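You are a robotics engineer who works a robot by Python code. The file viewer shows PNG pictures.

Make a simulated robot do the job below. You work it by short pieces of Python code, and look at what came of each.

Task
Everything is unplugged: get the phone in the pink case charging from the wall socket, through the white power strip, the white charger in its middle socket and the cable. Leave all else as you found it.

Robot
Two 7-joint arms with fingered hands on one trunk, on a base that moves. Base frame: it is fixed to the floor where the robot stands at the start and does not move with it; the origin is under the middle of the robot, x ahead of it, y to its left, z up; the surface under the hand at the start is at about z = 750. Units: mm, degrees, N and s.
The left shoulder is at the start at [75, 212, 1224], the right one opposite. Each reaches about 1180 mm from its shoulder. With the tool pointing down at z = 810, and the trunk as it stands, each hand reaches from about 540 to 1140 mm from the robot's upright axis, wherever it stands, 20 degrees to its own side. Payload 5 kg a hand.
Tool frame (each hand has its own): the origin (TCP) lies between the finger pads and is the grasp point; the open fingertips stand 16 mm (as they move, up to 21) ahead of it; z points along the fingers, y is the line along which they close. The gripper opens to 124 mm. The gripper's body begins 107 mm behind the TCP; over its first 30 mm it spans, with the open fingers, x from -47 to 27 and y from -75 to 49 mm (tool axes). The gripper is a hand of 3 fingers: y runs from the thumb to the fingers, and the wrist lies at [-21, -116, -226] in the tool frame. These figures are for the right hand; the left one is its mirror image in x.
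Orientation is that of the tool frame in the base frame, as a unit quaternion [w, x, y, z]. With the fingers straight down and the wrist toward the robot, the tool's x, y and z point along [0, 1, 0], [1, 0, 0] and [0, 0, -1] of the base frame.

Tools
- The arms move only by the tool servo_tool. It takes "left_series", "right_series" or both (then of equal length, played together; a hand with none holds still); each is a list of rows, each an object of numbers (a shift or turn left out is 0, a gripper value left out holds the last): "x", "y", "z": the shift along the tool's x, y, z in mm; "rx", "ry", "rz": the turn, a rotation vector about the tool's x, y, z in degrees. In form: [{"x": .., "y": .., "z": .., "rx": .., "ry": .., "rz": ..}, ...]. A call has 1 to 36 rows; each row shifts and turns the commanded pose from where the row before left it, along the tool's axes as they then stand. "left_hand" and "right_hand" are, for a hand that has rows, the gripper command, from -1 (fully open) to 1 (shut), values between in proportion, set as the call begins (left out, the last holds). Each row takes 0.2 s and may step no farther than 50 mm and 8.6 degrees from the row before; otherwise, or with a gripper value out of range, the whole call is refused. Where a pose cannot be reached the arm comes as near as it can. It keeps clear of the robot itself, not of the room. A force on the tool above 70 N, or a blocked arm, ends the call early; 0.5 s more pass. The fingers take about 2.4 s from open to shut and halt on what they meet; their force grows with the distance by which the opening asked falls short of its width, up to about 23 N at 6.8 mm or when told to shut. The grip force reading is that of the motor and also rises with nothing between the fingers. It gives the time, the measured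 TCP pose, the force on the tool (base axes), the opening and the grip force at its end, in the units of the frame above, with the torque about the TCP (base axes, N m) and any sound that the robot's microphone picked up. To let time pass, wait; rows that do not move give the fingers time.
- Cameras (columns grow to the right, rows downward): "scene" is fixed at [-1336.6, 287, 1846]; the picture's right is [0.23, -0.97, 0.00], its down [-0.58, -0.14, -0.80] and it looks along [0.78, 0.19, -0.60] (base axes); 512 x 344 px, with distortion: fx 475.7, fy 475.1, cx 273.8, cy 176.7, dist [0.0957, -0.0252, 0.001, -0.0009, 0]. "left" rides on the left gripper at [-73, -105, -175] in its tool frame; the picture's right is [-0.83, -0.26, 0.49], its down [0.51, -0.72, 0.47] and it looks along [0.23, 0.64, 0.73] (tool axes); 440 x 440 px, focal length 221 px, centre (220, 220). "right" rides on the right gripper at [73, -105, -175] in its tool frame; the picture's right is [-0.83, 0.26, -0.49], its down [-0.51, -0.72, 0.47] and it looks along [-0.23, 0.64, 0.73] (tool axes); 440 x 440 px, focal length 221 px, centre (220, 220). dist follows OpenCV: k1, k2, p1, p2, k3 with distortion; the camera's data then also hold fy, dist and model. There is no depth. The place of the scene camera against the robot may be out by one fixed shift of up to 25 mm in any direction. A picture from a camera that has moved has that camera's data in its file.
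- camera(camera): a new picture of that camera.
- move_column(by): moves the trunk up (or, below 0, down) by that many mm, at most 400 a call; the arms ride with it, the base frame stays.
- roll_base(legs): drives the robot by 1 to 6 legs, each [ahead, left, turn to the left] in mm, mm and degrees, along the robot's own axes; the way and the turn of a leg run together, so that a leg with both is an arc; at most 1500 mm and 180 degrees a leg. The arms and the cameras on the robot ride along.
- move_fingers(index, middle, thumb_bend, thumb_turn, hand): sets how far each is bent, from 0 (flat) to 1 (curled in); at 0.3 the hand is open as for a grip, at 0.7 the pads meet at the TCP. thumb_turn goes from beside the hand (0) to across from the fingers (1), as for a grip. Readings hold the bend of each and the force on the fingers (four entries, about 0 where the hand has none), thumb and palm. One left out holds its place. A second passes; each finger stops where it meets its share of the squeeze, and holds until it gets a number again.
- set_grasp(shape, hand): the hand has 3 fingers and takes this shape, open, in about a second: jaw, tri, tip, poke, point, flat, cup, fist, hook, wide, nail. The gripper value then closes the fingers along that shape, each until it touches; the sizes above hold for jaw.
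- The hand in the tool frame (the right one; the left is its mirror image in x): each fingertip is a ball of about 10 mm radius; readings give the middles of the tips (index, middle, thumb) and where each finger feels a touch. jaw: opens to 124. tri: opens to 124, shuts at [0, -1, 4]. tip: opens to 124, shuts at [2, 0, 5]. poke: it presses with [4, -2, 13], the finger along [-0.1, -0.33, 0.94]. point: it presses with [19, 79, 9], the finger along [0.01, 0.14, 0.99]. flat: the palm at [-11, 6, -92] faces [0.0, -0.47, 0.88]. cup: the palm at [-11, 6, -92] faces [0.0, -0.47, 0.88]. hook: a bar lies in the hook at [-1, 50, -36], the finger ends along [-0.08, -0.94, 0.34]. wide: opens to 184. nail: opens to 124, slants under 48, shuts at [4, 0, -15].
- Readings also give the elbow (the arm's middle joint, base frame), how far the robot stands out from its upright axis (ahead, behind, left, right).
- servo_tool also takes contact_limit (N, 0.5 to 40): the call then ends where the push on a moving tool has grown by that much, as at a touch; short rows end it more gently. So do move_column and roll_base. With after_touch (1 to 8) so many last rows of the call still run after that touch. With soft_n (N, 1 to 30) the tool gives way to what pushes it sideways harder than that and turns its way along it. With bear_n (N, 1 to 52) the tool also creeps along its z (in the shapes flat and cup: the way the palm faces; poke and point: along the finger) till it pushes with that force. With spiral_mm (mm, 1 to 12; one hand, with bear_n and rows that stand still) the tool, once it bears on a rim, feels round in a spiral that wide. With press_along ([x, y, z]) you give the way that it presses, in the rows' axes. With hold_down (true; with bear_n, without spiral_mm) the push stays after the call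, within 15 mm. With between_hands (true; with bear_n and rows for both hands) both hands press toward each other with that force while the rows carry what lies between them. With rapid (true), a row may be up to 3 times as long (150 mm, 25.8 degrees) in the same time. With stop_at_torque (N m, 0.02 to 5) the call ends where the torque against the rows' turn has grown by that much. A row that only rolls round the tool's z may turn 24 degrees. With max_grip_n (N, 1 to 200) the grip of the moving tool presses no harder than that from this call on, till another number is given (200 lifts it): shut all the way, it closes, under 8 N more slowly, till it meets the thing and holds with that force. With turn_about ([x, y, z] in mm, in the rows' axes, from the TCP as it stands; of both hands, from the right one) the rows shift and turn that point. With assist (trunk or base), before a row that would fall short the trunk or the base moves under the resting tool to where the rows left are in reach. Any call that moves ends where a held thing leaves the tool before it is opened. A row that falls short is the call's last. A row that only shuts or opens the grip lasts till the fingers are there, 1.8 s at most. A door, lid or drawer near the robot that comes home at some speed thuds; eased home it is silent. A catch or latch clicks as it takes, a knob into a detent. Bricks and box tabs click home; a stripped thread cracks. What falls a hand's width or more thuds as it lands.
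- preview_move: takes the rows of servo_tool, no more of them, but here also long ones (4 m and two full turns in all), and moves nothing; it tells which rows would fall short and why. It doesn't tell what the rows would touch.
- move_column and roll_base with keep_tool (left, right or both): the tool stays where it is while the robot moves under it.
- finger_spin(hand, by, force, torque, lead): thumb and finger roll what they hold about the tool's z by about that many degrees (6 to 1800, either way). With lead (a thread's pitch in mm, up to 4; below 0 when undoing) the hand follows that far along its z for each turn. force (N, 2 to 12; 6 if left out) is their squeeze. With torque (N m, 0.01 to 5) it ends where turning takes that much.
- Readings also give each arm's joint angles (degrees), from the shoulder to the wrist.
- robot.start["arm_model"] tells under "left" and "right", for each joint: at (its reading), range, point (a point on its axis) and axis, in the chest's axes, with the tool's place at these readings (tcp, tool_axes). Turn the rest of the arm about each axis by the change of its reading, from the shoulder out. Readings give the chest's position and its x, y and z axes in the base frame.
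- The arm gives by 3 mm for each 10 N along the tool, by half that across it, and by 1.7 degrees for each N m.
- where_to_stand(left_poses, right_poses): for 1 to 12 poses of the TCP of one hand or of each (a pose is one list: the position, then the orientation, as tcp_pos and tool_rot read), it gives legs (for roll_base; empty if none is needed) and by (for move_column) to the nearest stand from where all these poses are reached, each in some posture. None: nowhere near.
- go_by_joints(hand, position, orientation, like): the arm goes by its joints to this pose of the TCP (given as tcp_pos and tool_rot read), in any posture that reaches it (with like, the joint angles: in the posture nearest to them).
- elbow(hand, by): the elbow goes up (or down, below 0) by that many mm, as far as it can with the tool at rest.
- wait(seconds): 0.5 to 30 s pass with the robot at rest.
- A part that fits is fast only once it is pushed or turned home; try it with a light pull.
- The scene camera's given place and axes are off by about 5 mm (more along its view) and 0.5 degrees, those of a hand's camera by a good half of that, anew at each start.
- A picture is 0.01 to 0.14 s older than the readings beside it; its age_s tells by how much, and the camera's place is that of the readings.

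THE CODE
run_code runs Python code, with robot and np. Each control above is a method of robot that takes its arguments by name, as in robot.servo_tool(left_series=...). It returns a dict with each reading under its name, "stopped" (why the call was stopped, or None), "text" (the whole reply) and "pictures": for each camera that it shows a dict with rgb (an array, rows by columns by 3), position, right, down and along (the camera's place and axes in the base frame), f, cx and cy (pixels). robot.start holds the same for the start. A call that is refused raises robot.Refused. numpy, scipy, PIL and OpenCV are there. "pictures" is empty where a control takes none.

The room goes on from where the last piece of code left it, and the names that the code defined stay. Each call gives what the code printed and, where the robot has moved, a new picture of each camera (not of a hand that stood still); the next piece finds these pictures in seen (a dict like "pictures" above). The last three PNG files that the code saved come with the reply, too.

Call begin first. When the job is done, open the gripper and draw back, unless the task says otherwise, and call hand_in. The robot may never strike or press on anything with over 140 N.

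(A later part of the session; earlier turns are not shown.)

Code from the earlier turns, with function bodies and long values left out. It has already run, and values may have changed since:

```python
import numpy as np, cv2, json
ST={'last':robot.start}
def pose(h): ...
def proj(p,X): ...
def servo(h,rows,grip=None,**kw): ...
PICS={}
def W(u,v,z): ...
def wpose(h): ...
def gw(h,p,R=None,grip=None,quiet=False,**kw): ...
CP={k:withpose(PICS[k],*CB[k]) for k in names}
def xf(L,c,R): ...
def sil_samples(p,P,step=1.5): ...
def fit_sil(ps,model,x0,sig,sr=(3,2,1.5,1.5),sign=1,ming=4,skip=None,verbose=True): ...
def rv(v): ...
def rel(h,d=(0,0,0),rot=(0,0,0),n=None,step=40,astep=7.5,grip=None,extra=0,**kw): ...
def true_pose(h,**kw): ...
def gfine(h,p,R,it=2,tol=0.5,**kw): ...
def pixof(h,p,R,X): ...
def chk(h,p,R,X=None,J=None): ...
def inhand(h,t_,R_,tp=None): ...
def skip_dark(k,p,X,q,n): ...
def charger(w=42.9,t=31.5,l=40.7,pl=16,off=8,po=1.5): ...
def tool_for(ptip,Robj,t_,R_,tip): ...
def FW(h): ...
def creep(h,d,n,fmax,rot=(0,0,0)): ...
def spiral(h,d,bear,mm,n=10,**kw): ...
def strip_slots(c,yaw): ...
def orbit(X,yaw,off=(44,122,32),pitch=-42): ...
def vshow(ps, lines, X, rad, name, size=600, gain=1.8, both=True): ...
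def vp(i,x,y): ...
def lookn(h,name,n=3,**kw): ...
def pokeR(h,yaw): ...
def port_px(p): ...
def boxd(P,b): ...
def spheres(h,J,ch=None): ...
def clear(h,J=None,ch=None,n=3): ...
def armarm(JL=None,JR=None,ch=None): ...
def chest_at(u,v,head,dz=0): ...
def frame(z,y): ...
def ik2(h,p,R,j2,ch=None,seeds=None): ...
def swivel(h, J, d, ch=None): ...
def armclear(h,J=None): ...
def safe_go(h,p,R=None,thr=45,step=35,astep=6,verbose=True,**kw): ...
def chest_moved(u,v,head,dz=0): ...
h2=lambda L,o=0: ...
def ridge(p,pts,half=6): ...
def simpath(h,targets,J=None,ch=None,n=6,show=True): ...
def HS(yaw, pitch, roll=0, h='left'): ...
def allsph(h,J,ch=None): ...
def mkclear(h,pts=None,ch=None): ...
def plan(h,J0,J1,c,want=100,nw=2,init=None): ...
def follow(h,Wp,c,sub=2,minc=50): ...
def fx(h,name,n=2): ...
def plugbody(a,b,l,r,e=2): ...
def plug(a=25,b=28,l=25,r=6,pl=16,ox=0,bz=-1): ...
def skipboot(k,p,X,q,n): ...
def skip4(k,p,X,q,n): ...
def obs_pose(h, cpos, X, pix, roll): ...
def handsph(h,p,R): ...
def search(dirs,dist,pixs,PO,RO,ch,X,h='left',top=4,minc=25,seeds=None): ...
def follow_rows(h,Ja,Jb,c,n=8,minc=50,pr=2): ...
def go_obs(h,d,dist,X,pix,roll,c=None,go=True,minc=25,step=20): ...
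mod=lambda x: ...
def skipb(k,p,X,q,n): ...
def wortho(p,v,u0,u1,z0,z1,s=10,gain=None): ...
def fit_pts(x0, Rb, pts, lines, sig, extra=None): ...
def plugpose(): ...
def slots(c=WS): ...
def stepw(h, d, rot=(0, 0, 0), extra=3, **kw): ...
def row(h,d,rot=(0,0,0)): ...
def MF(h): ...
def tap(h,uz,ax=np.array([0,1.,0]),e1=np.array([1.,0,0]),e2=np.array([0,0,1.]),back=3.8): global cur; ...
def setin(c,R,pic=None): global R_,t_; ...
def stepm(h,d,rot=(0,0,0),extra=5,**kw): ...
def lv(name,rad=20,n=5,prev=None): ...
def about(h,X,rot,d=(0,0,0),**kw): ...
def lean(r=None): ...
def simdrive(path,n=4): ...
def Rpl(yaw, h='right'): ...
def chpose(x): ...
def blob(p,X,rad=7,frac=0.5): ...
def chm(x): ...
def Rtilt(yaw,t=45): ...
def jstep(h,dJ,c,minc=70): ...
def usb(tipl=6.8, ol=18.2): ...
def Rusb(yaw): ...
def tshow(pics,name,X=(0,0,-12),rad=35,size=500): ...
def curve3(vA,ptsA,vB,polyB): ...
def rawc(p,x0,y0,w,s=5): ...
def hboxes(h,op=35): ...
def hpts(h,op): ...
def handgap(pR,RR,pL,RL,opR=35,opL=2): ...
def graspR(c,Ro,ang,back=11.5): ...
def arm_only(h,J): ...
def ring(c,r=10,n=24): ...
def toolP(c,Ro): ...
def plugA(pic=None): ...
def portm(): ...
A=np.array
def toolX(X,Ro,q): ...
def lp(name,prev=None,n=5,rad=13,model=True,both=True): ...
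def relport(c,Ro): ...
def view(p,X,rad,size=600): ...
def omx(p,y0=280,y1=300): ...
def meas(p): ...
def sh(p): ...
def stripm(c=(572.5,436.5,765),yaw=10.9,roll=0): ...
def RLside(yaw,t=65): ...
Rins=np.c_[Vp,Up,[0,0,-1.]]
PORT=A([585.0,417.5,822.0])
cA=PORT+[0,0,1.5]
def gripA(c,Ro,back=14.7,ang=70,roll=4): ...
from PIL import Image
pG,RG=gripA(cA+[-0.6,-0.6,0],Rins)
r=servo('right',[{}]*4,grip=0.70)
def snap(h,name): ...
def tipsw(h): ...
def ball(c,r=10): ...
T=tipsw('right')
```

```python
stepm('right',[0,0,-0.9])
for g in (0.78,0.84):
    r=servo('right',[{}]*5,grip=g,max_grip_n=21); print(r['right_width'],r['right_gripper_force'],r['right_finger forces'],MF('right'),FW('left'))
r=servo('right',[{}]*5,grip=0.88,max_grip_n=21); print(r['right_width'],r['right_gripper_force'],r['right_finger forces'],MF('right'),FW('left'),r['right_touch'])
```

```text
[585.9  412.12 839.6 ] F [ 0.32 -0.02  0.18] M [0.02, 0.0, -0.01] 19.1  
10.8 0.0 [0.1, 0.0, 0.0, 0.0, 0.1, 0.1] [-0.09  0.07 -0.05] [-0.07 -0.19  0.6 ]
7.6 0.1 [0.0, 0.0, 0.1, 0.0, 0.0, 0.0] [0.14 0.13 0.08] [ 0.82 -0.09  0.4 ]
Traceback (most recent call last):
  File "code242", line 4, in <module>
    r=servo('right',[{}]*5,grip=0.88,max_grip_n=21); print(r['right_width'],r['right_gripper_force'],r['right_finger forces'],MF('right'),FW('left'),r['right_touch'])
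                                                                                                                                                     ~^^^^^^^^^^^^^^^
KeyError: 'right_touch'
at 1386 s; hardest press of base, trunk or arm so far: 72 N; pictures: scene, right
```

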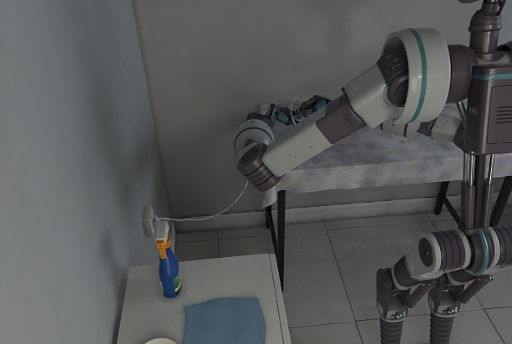

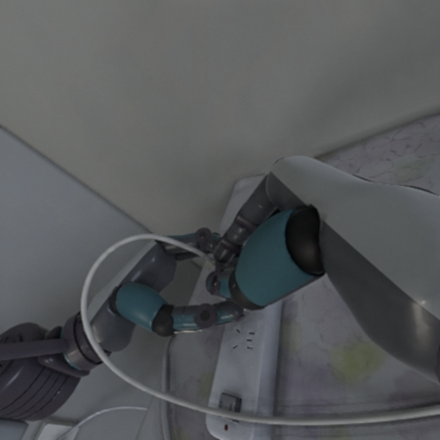

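```python
def gs(h):
    r=ST['last']; print(h,'w',r[h+'_width'],'g',r[h+'_gripper_force'],r[h+'_finger forces'],'tips',r[h+'_fingertips'],'touch',r.get(h+'_touch'),'F',MF(h) if h+'_mean force' in r else FW(h))
gs('right')
lookn('left','q2',3,verbose=False); lookn('right','q2r',3,verbose=False)
T=tipsw('right'); print(T, (T[0]+T[2])/2)
vshow([CP['q2'],CP['q2r']],xf(usb(),cA,Rins)+ball(T[0])+ball(T[2]),PORT+[0,0,12],25,'a.png',size=700,gain=None)
```

```text
right w 5.8 g 0.1 [0.1, 0.1, 0.0, 0.1, 0.0, 0.0] tips [[2.4, 14.1, 5.7], [-12.8, -3.9, -56.5], [-0.2, -14.7, 4.3]] touch None F [ 0.04 -0.2  -0.48]
[array([598.94, 420.27, 838.94]), array([590.87, 354.76, 847.08]), array([570.7 , 413.91, 838.96])] [584.82 417.09 838.95]
at 1386 s; hardest press of base, trunk or arm so far: 72 N; pictures: a.png
```

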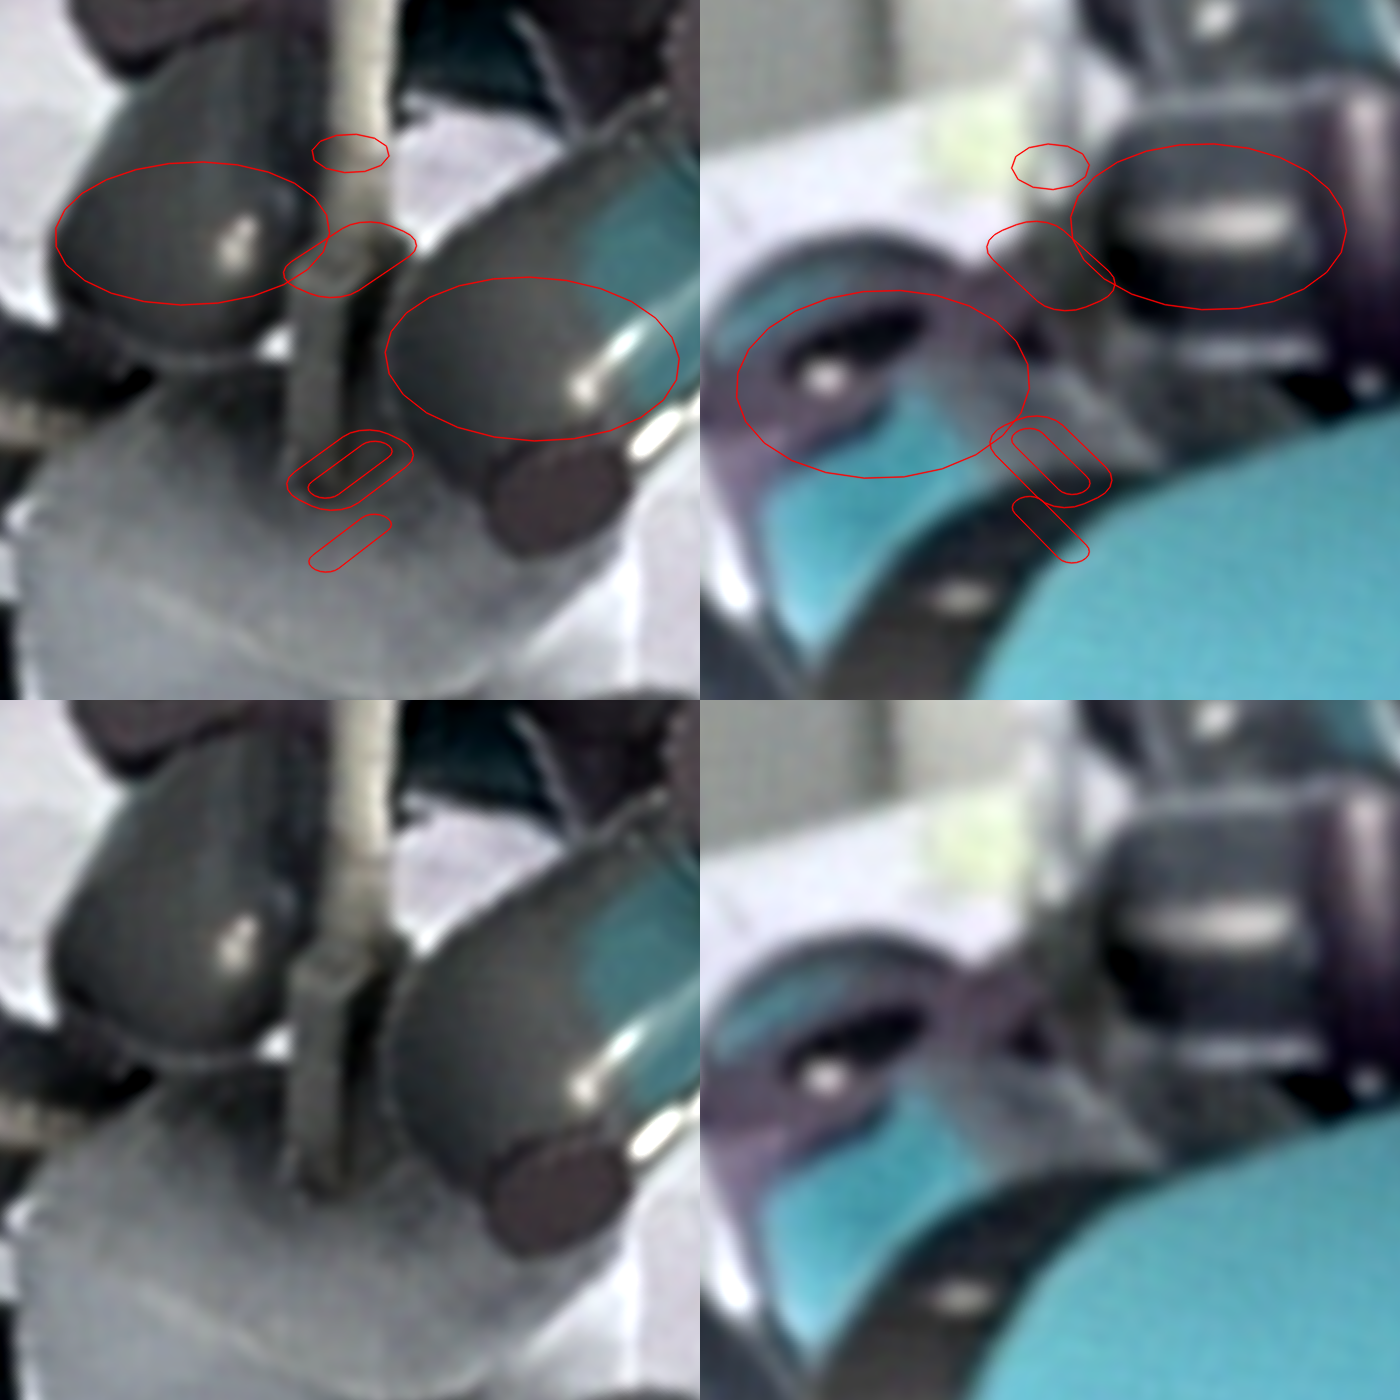

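```python
stepm('right',[0,0,-1.0])
r=servo('right',[{}]*6,grip=1.0,max_grip_n=21); gs('right'); print(FW('left'))
lookn('left','q3',3,verbose=False); lookn('right','q3r',3,verbose=False)
T=tipsw('right'); print(T, (T[0]+T[2])/2)
vshow([CP['q3'],CP['q3r']],xf(usb(),cA,Rins)+ball(T[0])+ball(T[2]),PORT+[0,0,12],25,'a.png',size=700,gain=None)
```

```text
[585.17 413.03 839.4 ] F [-0.12 -0.15 -0.33] M [0.03, -0.01, 0.02] 5.8  
right w 0.0 g 21.5 [20.1, 0.0, 0.0, 0.0, 20.1, 0.0] tips [[2.6, 8.8, 4.5], [-13.2, -2.9, -69.7], [-0.2, -9.4, 3.0]] touch [[2.4, 3.2, 5.1], None, [0.8, -3.2, 4.1]] F [ 0.16  0.4  -0.04]
[-0.48 -1.    0.9 ]
[array([592.92, 419.78, 839.39]), array([592.87, 343.86, 850.67]), array([575.14, 414.82, 838.55])] [584.03 417.3  838.97]
at 1389 s; hardest press of base, trunk or arm so far: 72 N; pictures: scene, right, a.png
```

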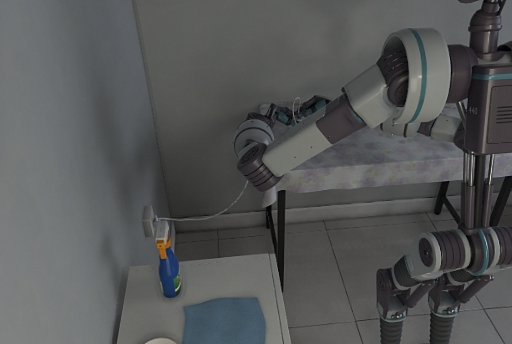

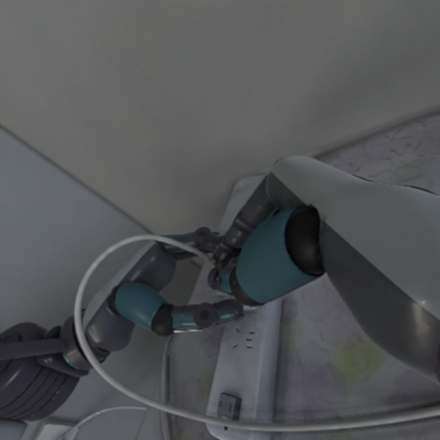

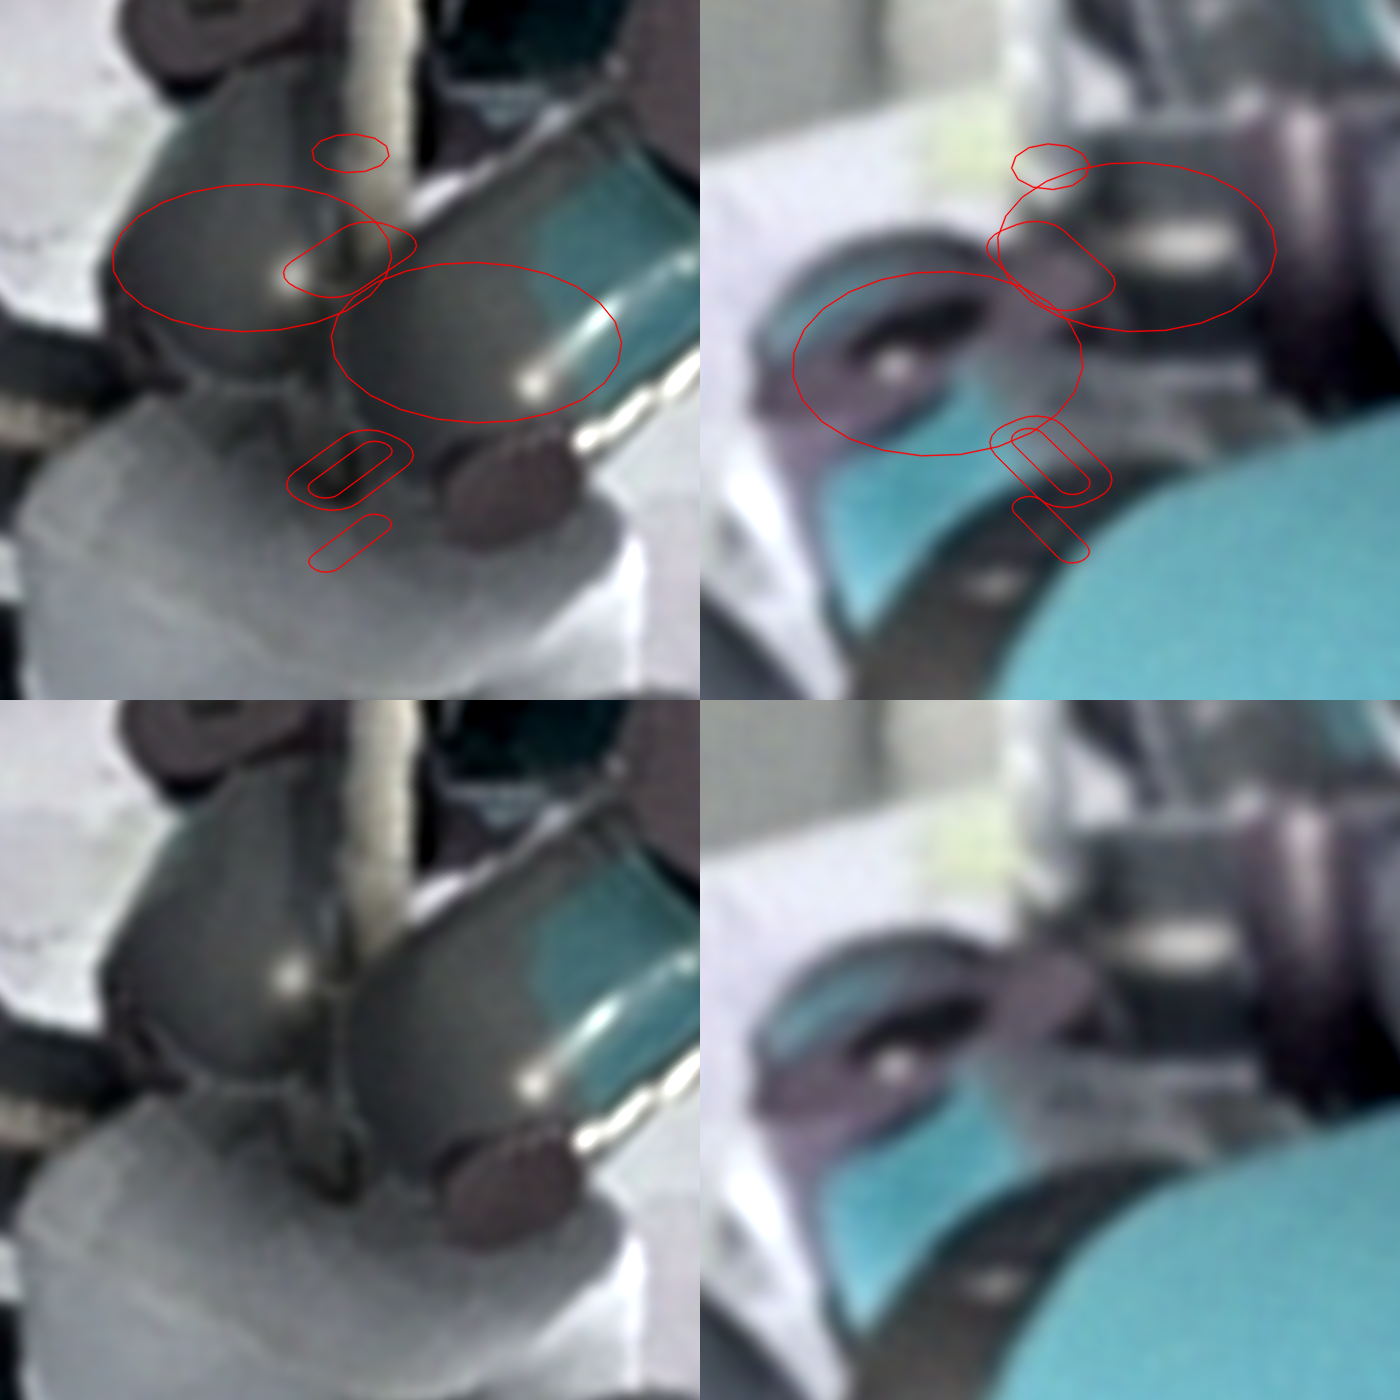

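```python
F=MF('right')
for i in range(14):
    d=[np.clip(F[0]*0.12,-0.4,0.4),np.clip(F[1]*0.12,-0.4,0.4),-0.7]
    F=stepm('right',d,extra=3); print('     L',FW('left'),wpose('left')[0],ST['last'].get('right_touch'))
    if F[2]>21 or np.hypot(F[0],F[1])>5 or ST['last']['stopped']: break
lookn('left','q4',3,verbose=False); lookn('right','q4r',3,verbose=False)
T=tipsw('right')
vshow([CP['q4'],CP['q4r']],xf(usb(),cA,Rins),PORT+[0,0,12],25,'a.png',size=700,gain=None)
```

```text
[585.88 413.51 837.8 ] F [-0.12  0.25  0.83] M [0.01, 0.05, -0.01] 0.0  
     L [ 0.26  0.12 -0.2 ] [584.57 423.18 807.  ] [[2.4, 2.4, 5.5], None, [1.1, -3.0, 3.9]]
[585.85 413.42 837.8 ] F [0.09 0.41 2.86] M [0.03, 0.02, 0.01] 0.0  
     L [-0.08 -0.5   1.6 ] [584.54 423.08 807.2 ] [[2.0, 3.0, 5.2], None, [0.1, -3.7, 3.5]]
[585.88 413.51 837.5 ] F [-0.11  0.29  3.78] M [0.02, 0.0, 0.0] 0.0  
     L [0.67 0.07 0.1 ] [584.54 423.08 807.  ] [[2.8, 3.1, 4.7], None, [0.6, -2.7, 3.6]]
[585.97 413.16 835.7 ] F [-0.73 -0.59  3.3 ] M [-0.04, 0.07, 0.0] 0.0  
     L [0.53 0.55 0.1 ] [584.83 423.29 807.3 ] [[4.8, 3.2, 4.5], None, [3.0, -3.1, 4.8]]
[585.74 413.14 835.5 ] F [-1.43 -0.71  2.54] M [-0.01, 0.04, -0.04] 0.2  
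     L [1.49 2.01 0.4 ] [584.7  423.23 807.2 ] [[4.6, 2.9, 4.7], None, [3.2, -3.0, 3.7]]
[585.37 412.42 835.3 ] F [-1.53  0.02  2.53] M [0.04, 0.03, 0.04] 0.6  
     L [ 0.96  0.28 -0.5 ] [584.76 423.11 807.2 ] [[6.5, 2.8, 4.5], None, [3.2, -3.5, 3.8]]
[585.25 412.68 835.1 ] F [-1.   -0.8   4.76] M [0.03, 0.02, 0.02] 0.6  
     L [0.77 0.35 0.  ] [584.66 423.14 807.3 ] [[5.8, 2.9, 5.0], None, [4.2, -3.1, 4.5]]
[585.42 412.83 835.3 ] F [-0.52 -0.79  4.85] M [-0.0, 0.02, 0.03] 0.7  
     L [ 0.75  0.58 -0.5 ] [584.54 423.08 807.2 ] [[5.2, 3.1, 5.0], None, [4.0, -2.7, 4.2]]
[585.48 412.7  835.1 ] F [-0.33  0.23  6.56] M [0.05, 0.04, 0.02] 0.7  
     L [0.42 1.12 0.1 ] [584.54 423.08 807.2 ] [[4.7, 3.7, 5.3], None, [4.2, -2.7, 4.3]]
[586.03 413.03 834.7 ] F [-0.53 -0.37  8.01] M [0.06, 0.02, 0.01] 0.7  
     L [1.36 0.78 0.7 ] [584.54 423.08 807.  ] [[4.8, 2.5, 4.9], None, [3.6, -2.5, 4.6]]
[586.12 413.   834.6 ] F [-0.75 -0.2   8.5 ] M [0.04, 0.0, -0.01] 0.7  
     L [1.28 0.27 0.2 ] [584.54 423.08 807.  ] [[5.1, 3.2, 4.9], None, [4.0, -3.1, 3.8]]
[586.28 413.15 834.5 ] F [-0.37  0.26 10.42] M [0.03, -0.0, 0.0] 0.7  
     L [ 1.34  1.31 -0.5 ] [584.44 423.12 807.2 ] [[4.9, 3.0, 4.5], None, [3.6, -2.5, 4.5]]
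[585.84 413.1  834.5 ] F [ 0.52  0.34 10.5 ] M [0.07, 0.02, 0.01] 0.5  
     L [ 0.46  0.36 -0.4 ] [584.35 423.15 807.3 ] [[4.5, 3.0, 5.4], None, [4.6, -3.1, 3.6]]
[585.43 413.15 835.1 ] F [ 0.33 -0.35 12.07] M [0.04, 0.03, -0.01] 0.5  
     L [ 1.68  1.08 -0.2 ] [584.47 422.89 807.3 ] [[4.6, 3.1, 5.6], None, [3.9, -2.7, 3.7]]
at 1402 s; hardest press of base, trunk or arm so far: 72 N; pictures: scene, right, a.png
```

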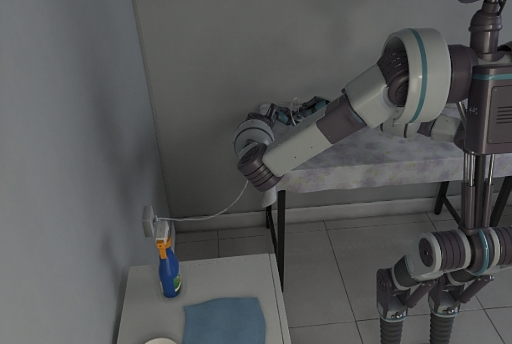

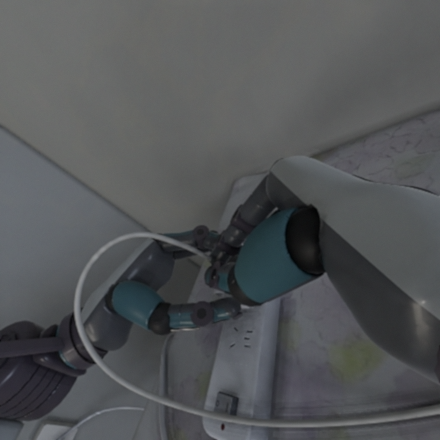

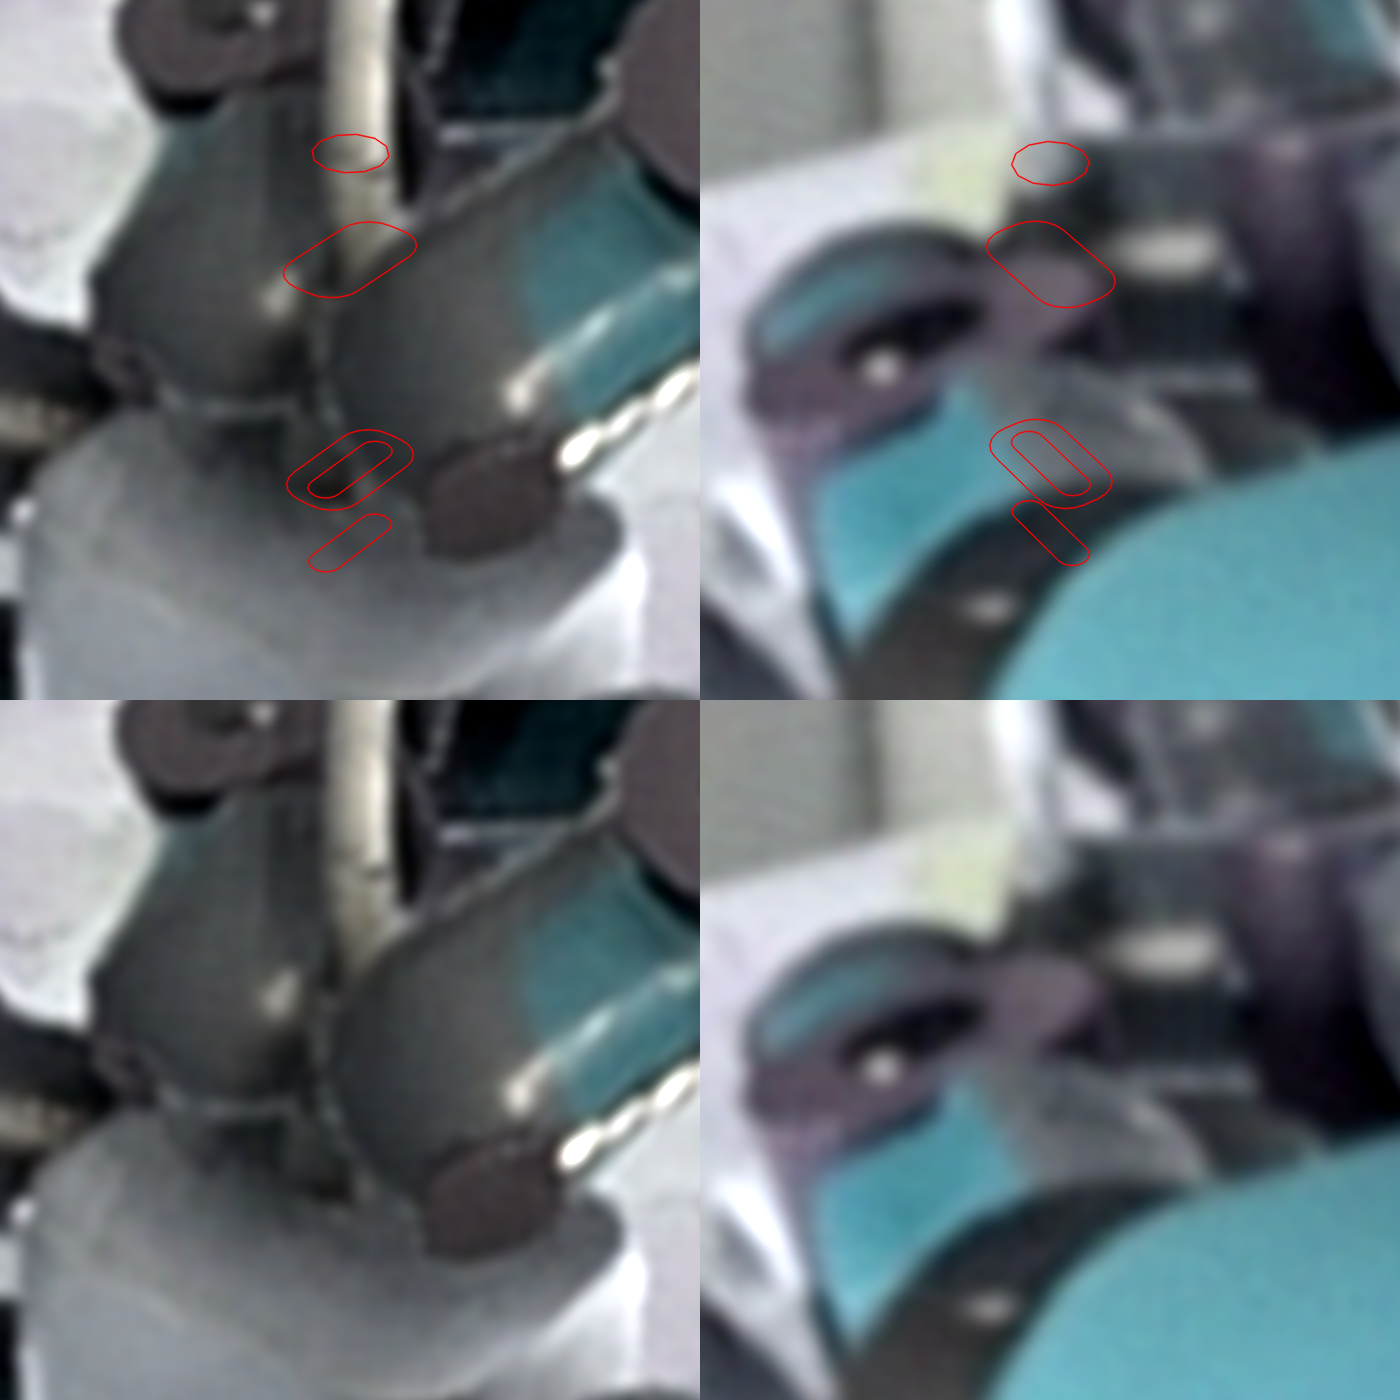

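```python
F=MF('right')
for i in range(16):
    d=[np.clip(F[0]*0.12,-0.4,0.4),np.clip(F[1]*0.12,-0.4,0.4),-0.7]
    F=stepm('right',d,extra=3); print('     L',FW('left'),ST['last'].get('right_touch'))
    if F[2]>23.5 or np.hypot(F[0],F[1])>5 or ST['last']['stopped']: break
lookn('left','q5',3,verbose=False); lookn('right','q5r',3,verbose=False)
vshow([CP['q4'],CP['q5'],CP['q5r']],xf(usb(),cA,Rins),PORT+[0,0,12],25,'a.png',size=600,gain=None)
```

```text
[585.43 413.15 835.1 ] F [-0.25 -0.18 12.54] M [0.02, 0.0, 0.0] 0.5  
     L [2.3 1.6 0.2] [[4.7, 3.5, 5.2], None, [3.7, -3.4, 4.0]]
[585.74 413.14 834.6 ] F [-0.7  -0.43 13.23] M [0.05, 0.0, -0.01] 0.5  
     L [ 1.49  1.15 -0.5 ] [[5.6, 2.9, 5.1], None, [4.3, -2.7, 4.4]]
[586.15 413.09 833.1 ] F [-0.17 -0.23 13.94] M [0.09, 0.0, -0.02] 0.5  
     L [ 1.52  1.78 -0.2 ] [[5.1, 3.0, 4.7], None, [5.7, -3.2, 3.8]]
[584.53 413.59 831.8 ] F [ 0.12  0.5  14.77] M [0.04, 0.0, -0.01] 0.4  
     L [0.54 2.89 0.6 ] [[5.7, 2.5, 5.1], None, [4.9, -3.1, 3.7]]
[586.15 413.09 831.4 ] F [ 0.64  1.01 14.92] M [0.07, 0.02, 0.0] 0.5  
     L [-0.43  2.29  1.  ] [[5.3, 2.7, 4.8], None, [5.9, -3.3, 4.8]]
[586.17 413.41 831.5 ] F [ 0.93  0.92 14.22] M [0.06, -0.03, 0.0] 0.6  
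     L [-0.25  2.76  0.4 ] [[5.3, 2.9, 5.1], None, [4.7, -2.9, 4.2]]
[585.77 413.77 830.6 ] F [ 0.05  0.51 15.93] M [0.08, 0.01, -0.06] 0.6  
     L [ 1.21  3.82 -0.9 ] [[4.0, 2.7, 5.2], None, [5.3, -2.6, 4.2]]
[585.79 413.55 830.5 ] F [-0.52  0.65 16.26] M [0.06, 0.03, 0.0] 0.6  
     L [1.1  3.54 0.2 ] [[5.3, 2.5, 4.7], None, [5.0, -2.8, 4.3]]
[585.76 413.45 830.1 ] F [-0.55  0.73 17.81] M [0.1, 0.01, 0.01] 0.6  
     L [ 1.17  3.73 -0.4 ] [[5.3, 3.5, 4.5], None, [5.2, -3.0, 4.4]]
[584.95 413.86 829.6 ] F [ 0.76  0.58 15.14] M [0.12, 0.06, -0.04] 0.2  
     L [-0.37  2.16  1.2 ] [[4.8, 3.8, 6.2], None, [3.8, -5.1, 5.7]]
[584.98 413.95 829.7 ] F [ 0.08  0.85 14.67] M [0.12, 0.06, 0.0] 0.2  
     L [0.01 2.02 0.1 ] [[5.4, 3.8, 5.3], None, [4.1, -5.0, 5.8]]
[585.2  413.98 829.3 ] F [ 1.27 -0.48 16.15] M [0.15, 0.07, 0.02] 0.2  
     L [ 0.94  2.53 -0.8 ] [[4.9, 4.0, 6.0], None, [3.8, -5.3, 6.0]]
[585.38 413.59 829.2 ] F [ 1.53 -1.11 18.2 ] M [0.16, 0.07, -0.01] 0.4  
     L [ 1.94  1.2  -0.1 ] [[3.7, 5.2, 7.1], None, [3.6, -5.0, 7.0]]
[585.51 413.65 829.2 ] F [ 1.68 -1.08 18.81] M [0.19, 0.07, -0.01] 0.4  
     L [2.45 1.43 0.  ] [[3.9, 5.3, 7.3], None, [4.0, -5.4, 6.3]]
[585.51 413.65 828.8 ] F [ 1.18 -1.38 20.03] M [0.22, 0.06, 0.0] 0.4  
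     L [ 3.28  2.51 -1.  ] [[4.4, 6.0, 6.7], None, [3.9, -5.0, 7.4]]
[585.51 413.65 828.8 ] F [ 1.02 -1.03 20.25] M [0.23, 0.04, 0.01] 0.4  
     L [ 3.68  1.3  -0.5 ] [[4.0, 5.1, 6.6], None, [3.5, -5.5, 7.2]]
at 1417 s; hardest press of base, trunk or arm so far: 72 N; pictures: scene, right, a.png
```

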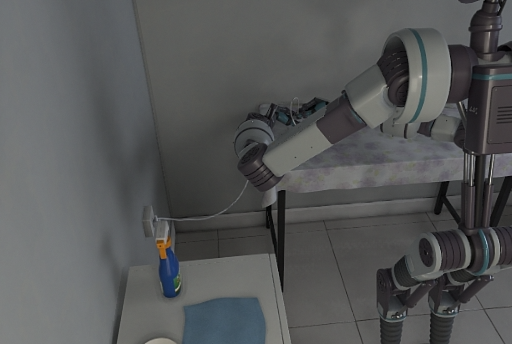

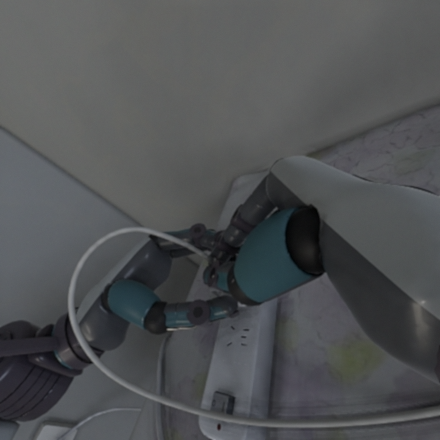

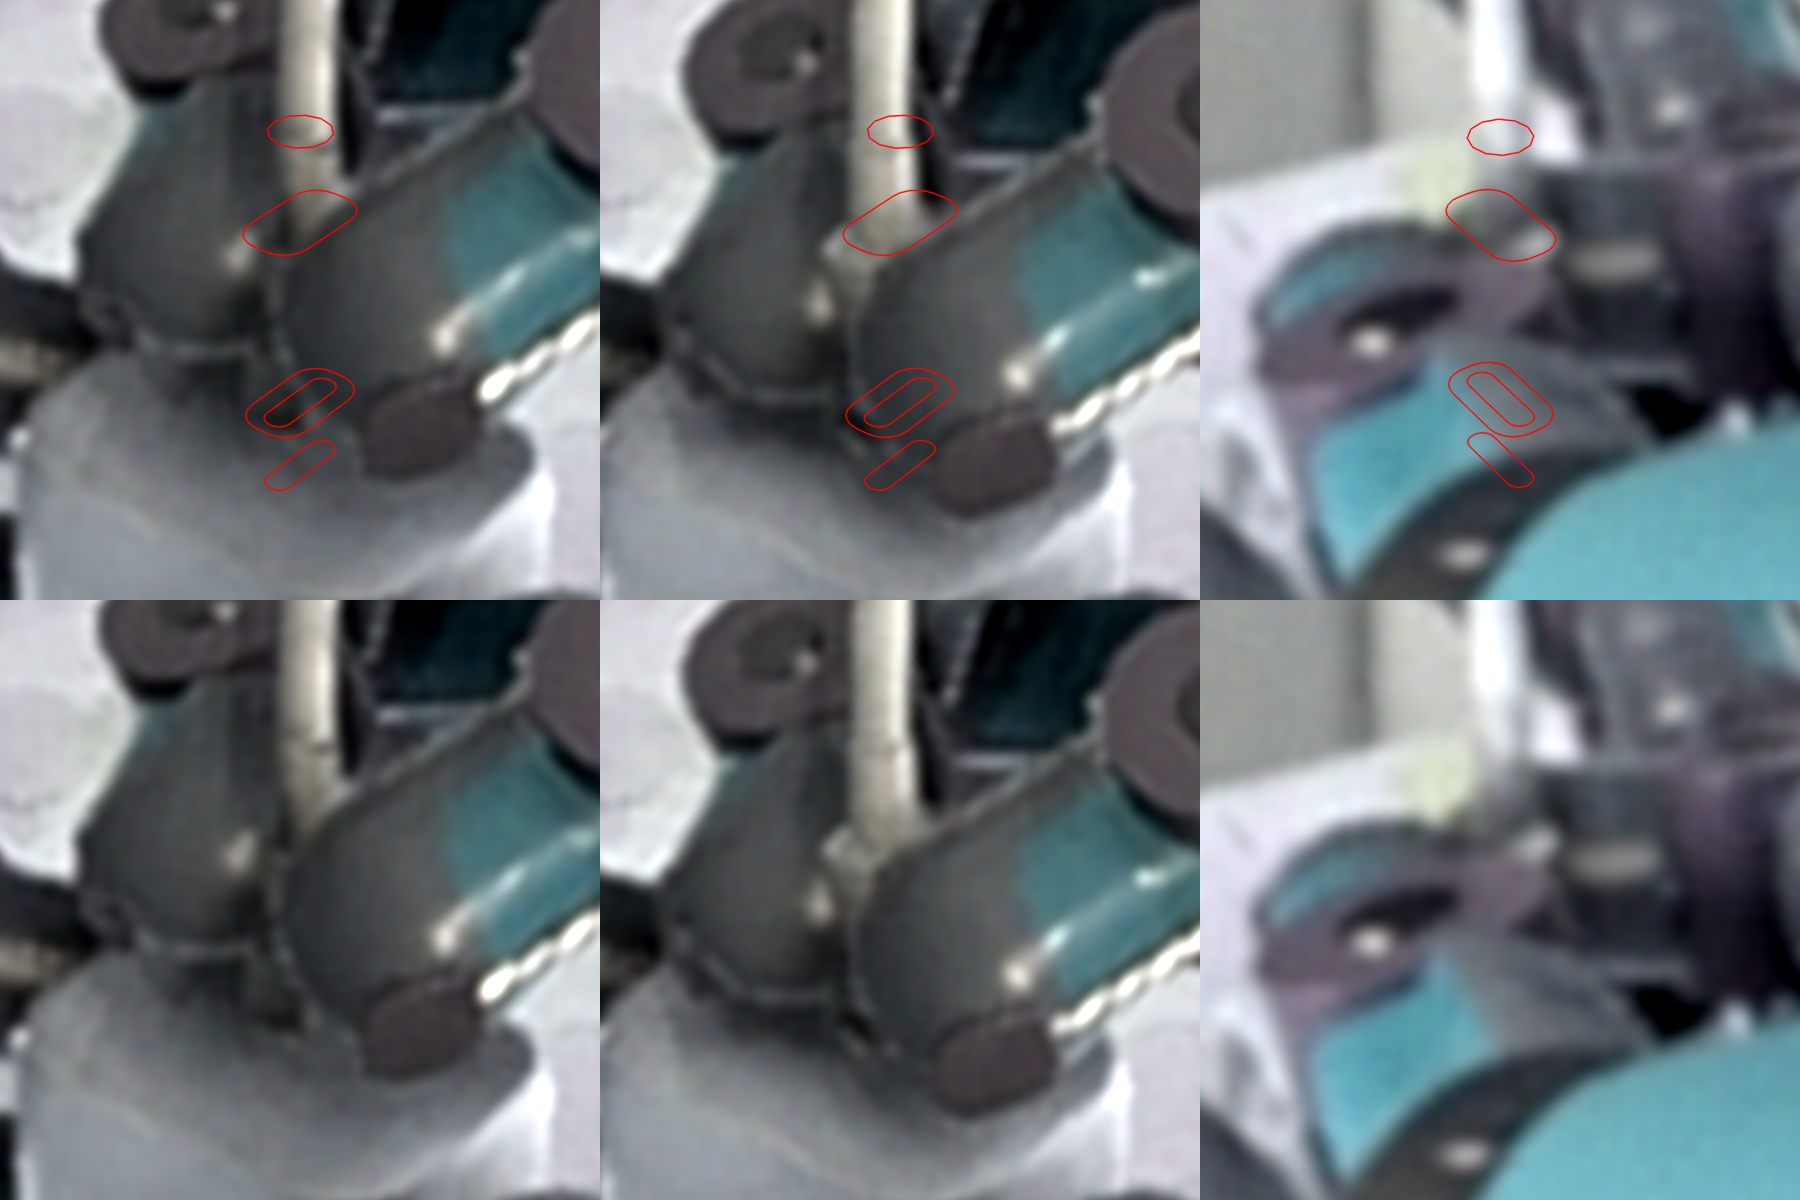

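```python
F=MF('right')
for i in range(12):
    d=[np.clip(F[0]*0.1,-0.3,0.3),np.clip(F[1]*0.1,-0.3,0.3),min(1.5,max(0.4,F[2]*0.25))]
    F=stepm('right',d,extra=2)
    if F[2]<2.0: break
r=servo('right',[{}]*5,grip=0.68); gs('right'); print(FW('left'))
p,R=wpose('right'); gw('right',p+[0,0,5],R,step=4,contact_limit=3)
gw('right',pG-RG[:,2]*35,RG,step=8,contact_limit=3)
lookn('left','q6',5,verbose=False); lookn('right','q6r',3,verbose=False)
vshow([CP['q0'],CP['q6'],CP['q6r']],xf(usb(),cA,Rins),PORT+[0,0,12],22,'a.png',size=600,gain=None)
```

```text
[585.57 413.52 829.1 ] F [ 1.   -1.26 19.13] M [0.18, 0.03, 0.03] 0.4  
[585.57 413.52 829.3 ] F [ 0.54 -0.95 15.15] M [0.15, 0.03, 0.01] 0.4  
[585.92 413.61 829.5 ] F [-0.72 -0.44 12.93] M [0.13, 0.05, 0.03] 0.4  
[586.77 413.61 830.3 ] F [ 0.13 -0.72 11.14] M [0.15, 0.01, 0.01] 0.4  
[586.9  413.67 830.3 ] F [-0.72 -0.34  9.15] M [0.15, 0.08, -0.02] 0.4  
[586.74 413.51 830.5 ] F [0.82 0.82 6.88] M [0.06, 0.06, -0.06] 0.4  
[585.93 413.07 830.9 ] F [0.69 0.43 4.42] M [0.05, 0.06, -0.02] 0.4  
[585.93 413.07 830.8 ] F [0.45 0.26 3.96] M [0.05, 0.07, -0.04] 0.4  
[586.03 413.03 831.  ] F [ 0.33 -0.08  2.  ] M [0.06, 0.06, -0.02] 0.4  
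right w 19.4 g 0.1 [3.8, 0.0, 0.0, 0.1, 0.4, 0.0] tips [[2.3, 20.8, 4.7], [-12.2, -4.6, -62.0], [0.8, -19.5, 3.8]] touch [[-5.5, 20.4, 12.6], None, [-9.0, -18.5, 6.5]] F [-0.43  0.07  2.9 ]
[-0.87  1.39  0.1 ]
right uvz [584.28 413.79 834.7 ] F [ 0.95 -0.89  0.  ] M [0.01, -0.03, 0.03] w 18.8 g 0.1 stop: None
    err [-1.43  0.75 -1.1 ] [-0.18  0.07 -0.05] J [56.2, 4.4, -57.4, 73.3, 55.4, -20.9, 55.8] elbow [ 219.55 -154.41  924.  ]
right uvz [593.38 380.32 850.2 ] F [ 1.28  0.27 -0.1 ] M [-0.02, -0.0, -0.03] w 18.3 g 0.1 stop: None
    err [ 1.79  0.22 -0.48] [0.19 0.04 0.29] J [57.2, 8.1, -57.1, 76.7, 59.0, -22.5, 54.7] elbow [ 223.8  -186.29  929.4 ]
at 1430 s; hardest press of base, trunk or arm so far: 72 N; pictures: scene, right, a.png
```

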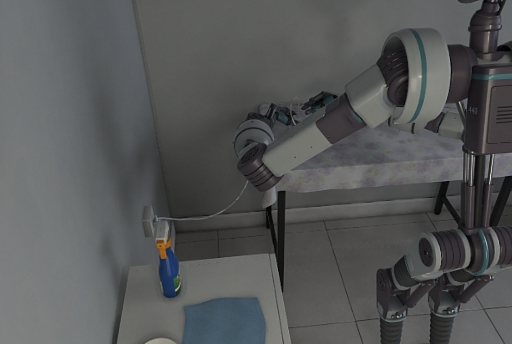

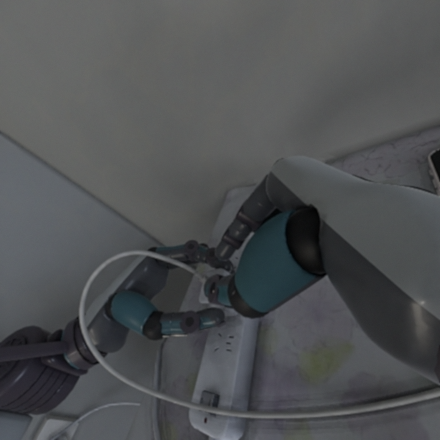

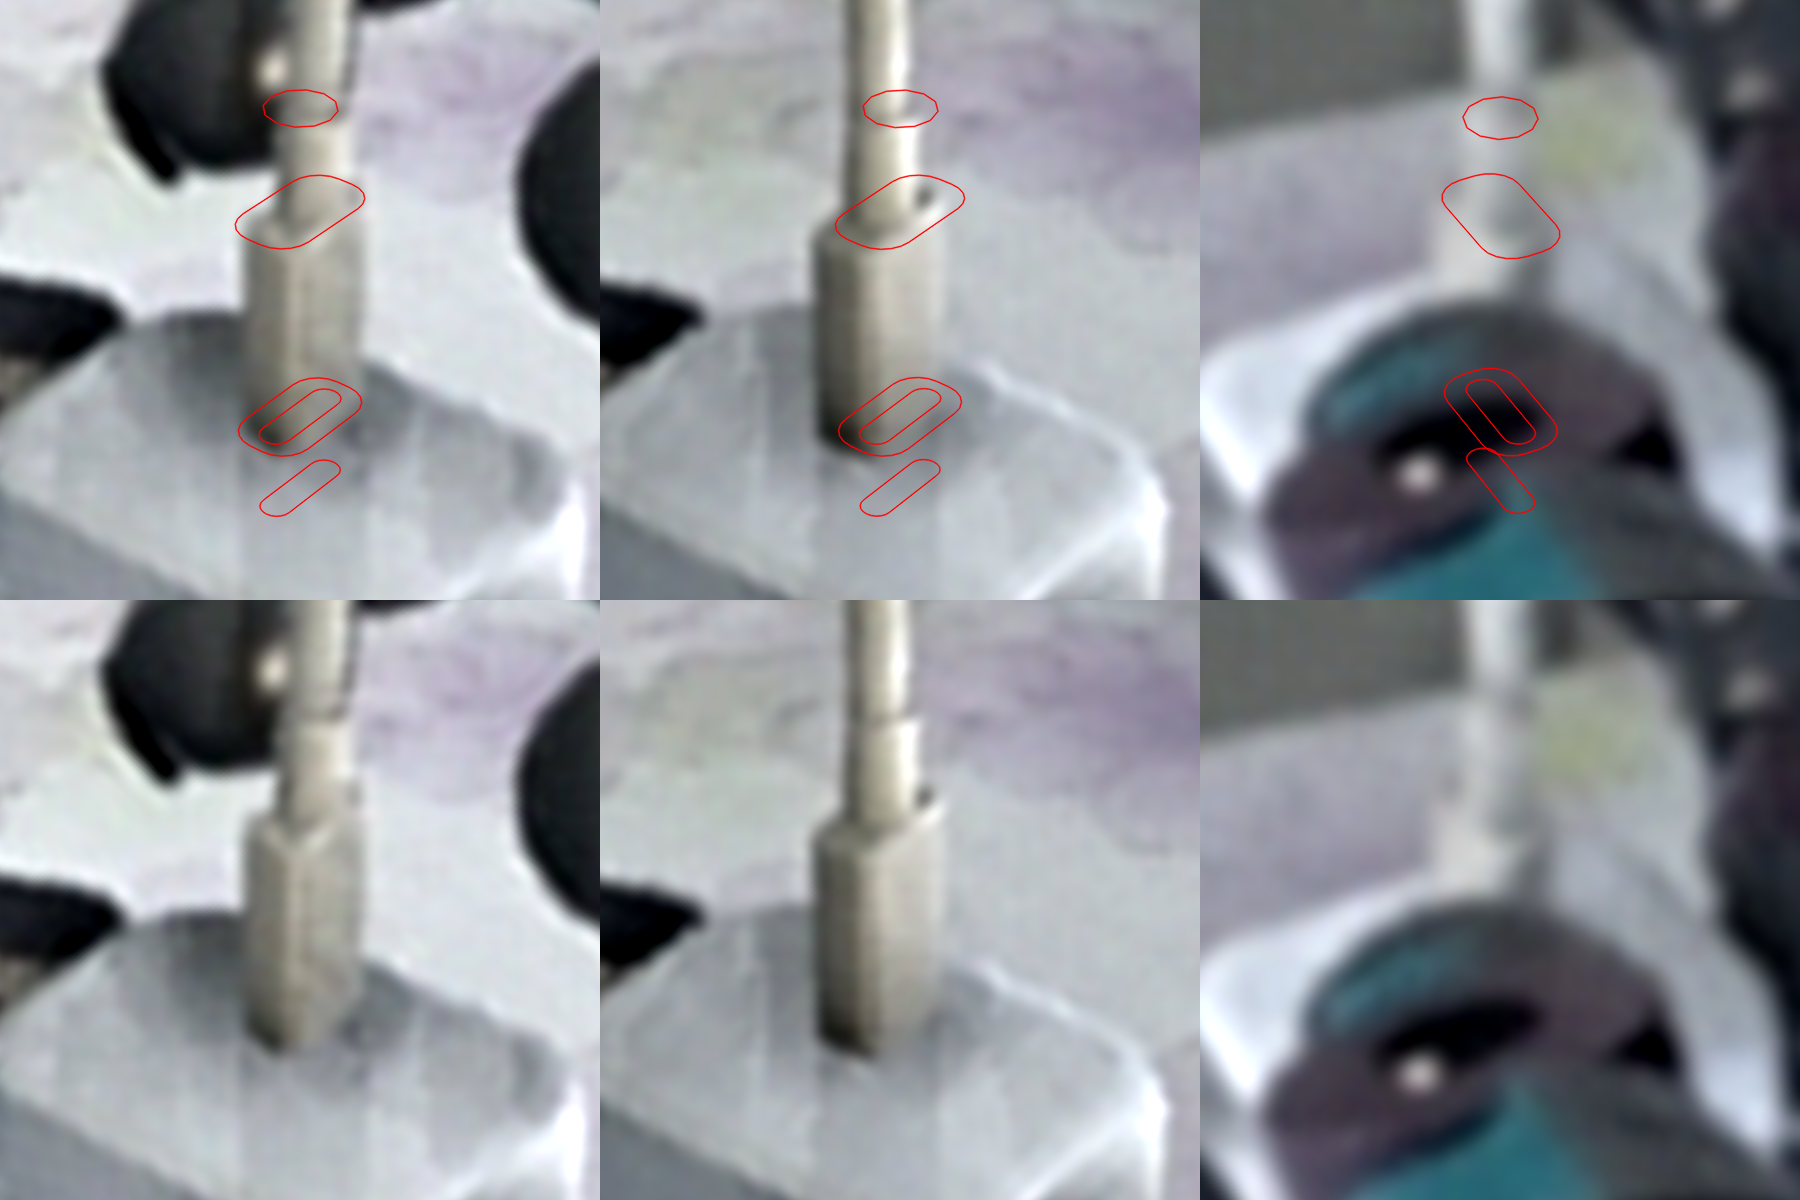

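```python
def rend(p,X,rad,size=600):
    o=p['position']; a=W(*X)-o; d=np.linalg.norm(a); a=a/d; rt=np.cross(a,[0,0,1.]); rt/=np.linalg.norm(rt); dn=np.cross(a,rt)
    f=size/2/rad*d; g=(np.arange(size)-size/2)/f; D=a+g[None,:,None]*rt+g[:,None,None]*dn
    m=proj(p,o+D*d).astype(np.float32); return cv2.remap(p['rgb'].astype(np.float32),m[...,0],m[...,1],cv2.INTER_LANCZOS4), np.degrees(np.arcsin(-a[2]))
ims=[rend(CP[k],PORT+[0,0,4],30,780) for k in ('q0','q1','q6')]; print([i[1] for i in ims])
def nrm(im):
    lo,hi=np.percentile(im,[0.5,99.5]); return np.clip((im-lo)/(hi-lo)*255,0,255).astype(np.uint8)
out=np.hstack([nrm(i[0]) for i in (ims[0],ims[2])])
for y in range(0,780,26): out[y,::6]=[255,0,0]
Image.fromarray(out).save('a.png')
def gm(im):
    g=cv2.GaussianBlur(im.mean(2),(0,0),3); return np.hypot(cv2.Sobel(g,cv2.CV_32F,1,0),cv2.Sobel(g,cv2.CV_32F,0,1))**0.7
a,b=gm(ims[0][0]),gm(ims[2][0])
def mt(x0,y0,x1,y1,s=40):
    t=a[y0:y1,x0:x1]; r=cv2.matchTemplate(b[max(0,y0-s):y1+s,max(0,x0-s):x1+s],t,cv2.TM_CCOEFF_NORMED); j,i=np.unravel_index(r.argmax(),r.shape); return (i-min(s,x0),j-min(s,y0),round(float(r.max()),2))
print('plug top',mt(330,190,460,270),'plug bottom',mt(325,400,440,470),'boot',mt(360,100,450,160))
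print('charger front',mt(300,560,680,720),'left',mt(60,420,220,600),'right',mt(560,420,720,620),'back',mt(200,290,330,360))
```

```text
[np.float64(35.579749252846185), np.float64(35.637603033087075), np.float64(35.71555491657298)]
plug top (np.int64(-32), np.int64(9), 0.64) plug bottom (np.int64(-21), np.int64(5), 0.77) boot (np.int64(40), np.int64(23), 0.59)
charger front (np.int64(-16), np.int64(-2), 0.93) left (np.int64(-20), np.int64(0), 0.87) right (np.int64(-18), np.int64(-3), 0.67) back (np.int64(-26), np.int64(-4), 0.79)
at 1430 s; hardest press of base, trunk or arm so far: 72 N; pictures: a.png
```

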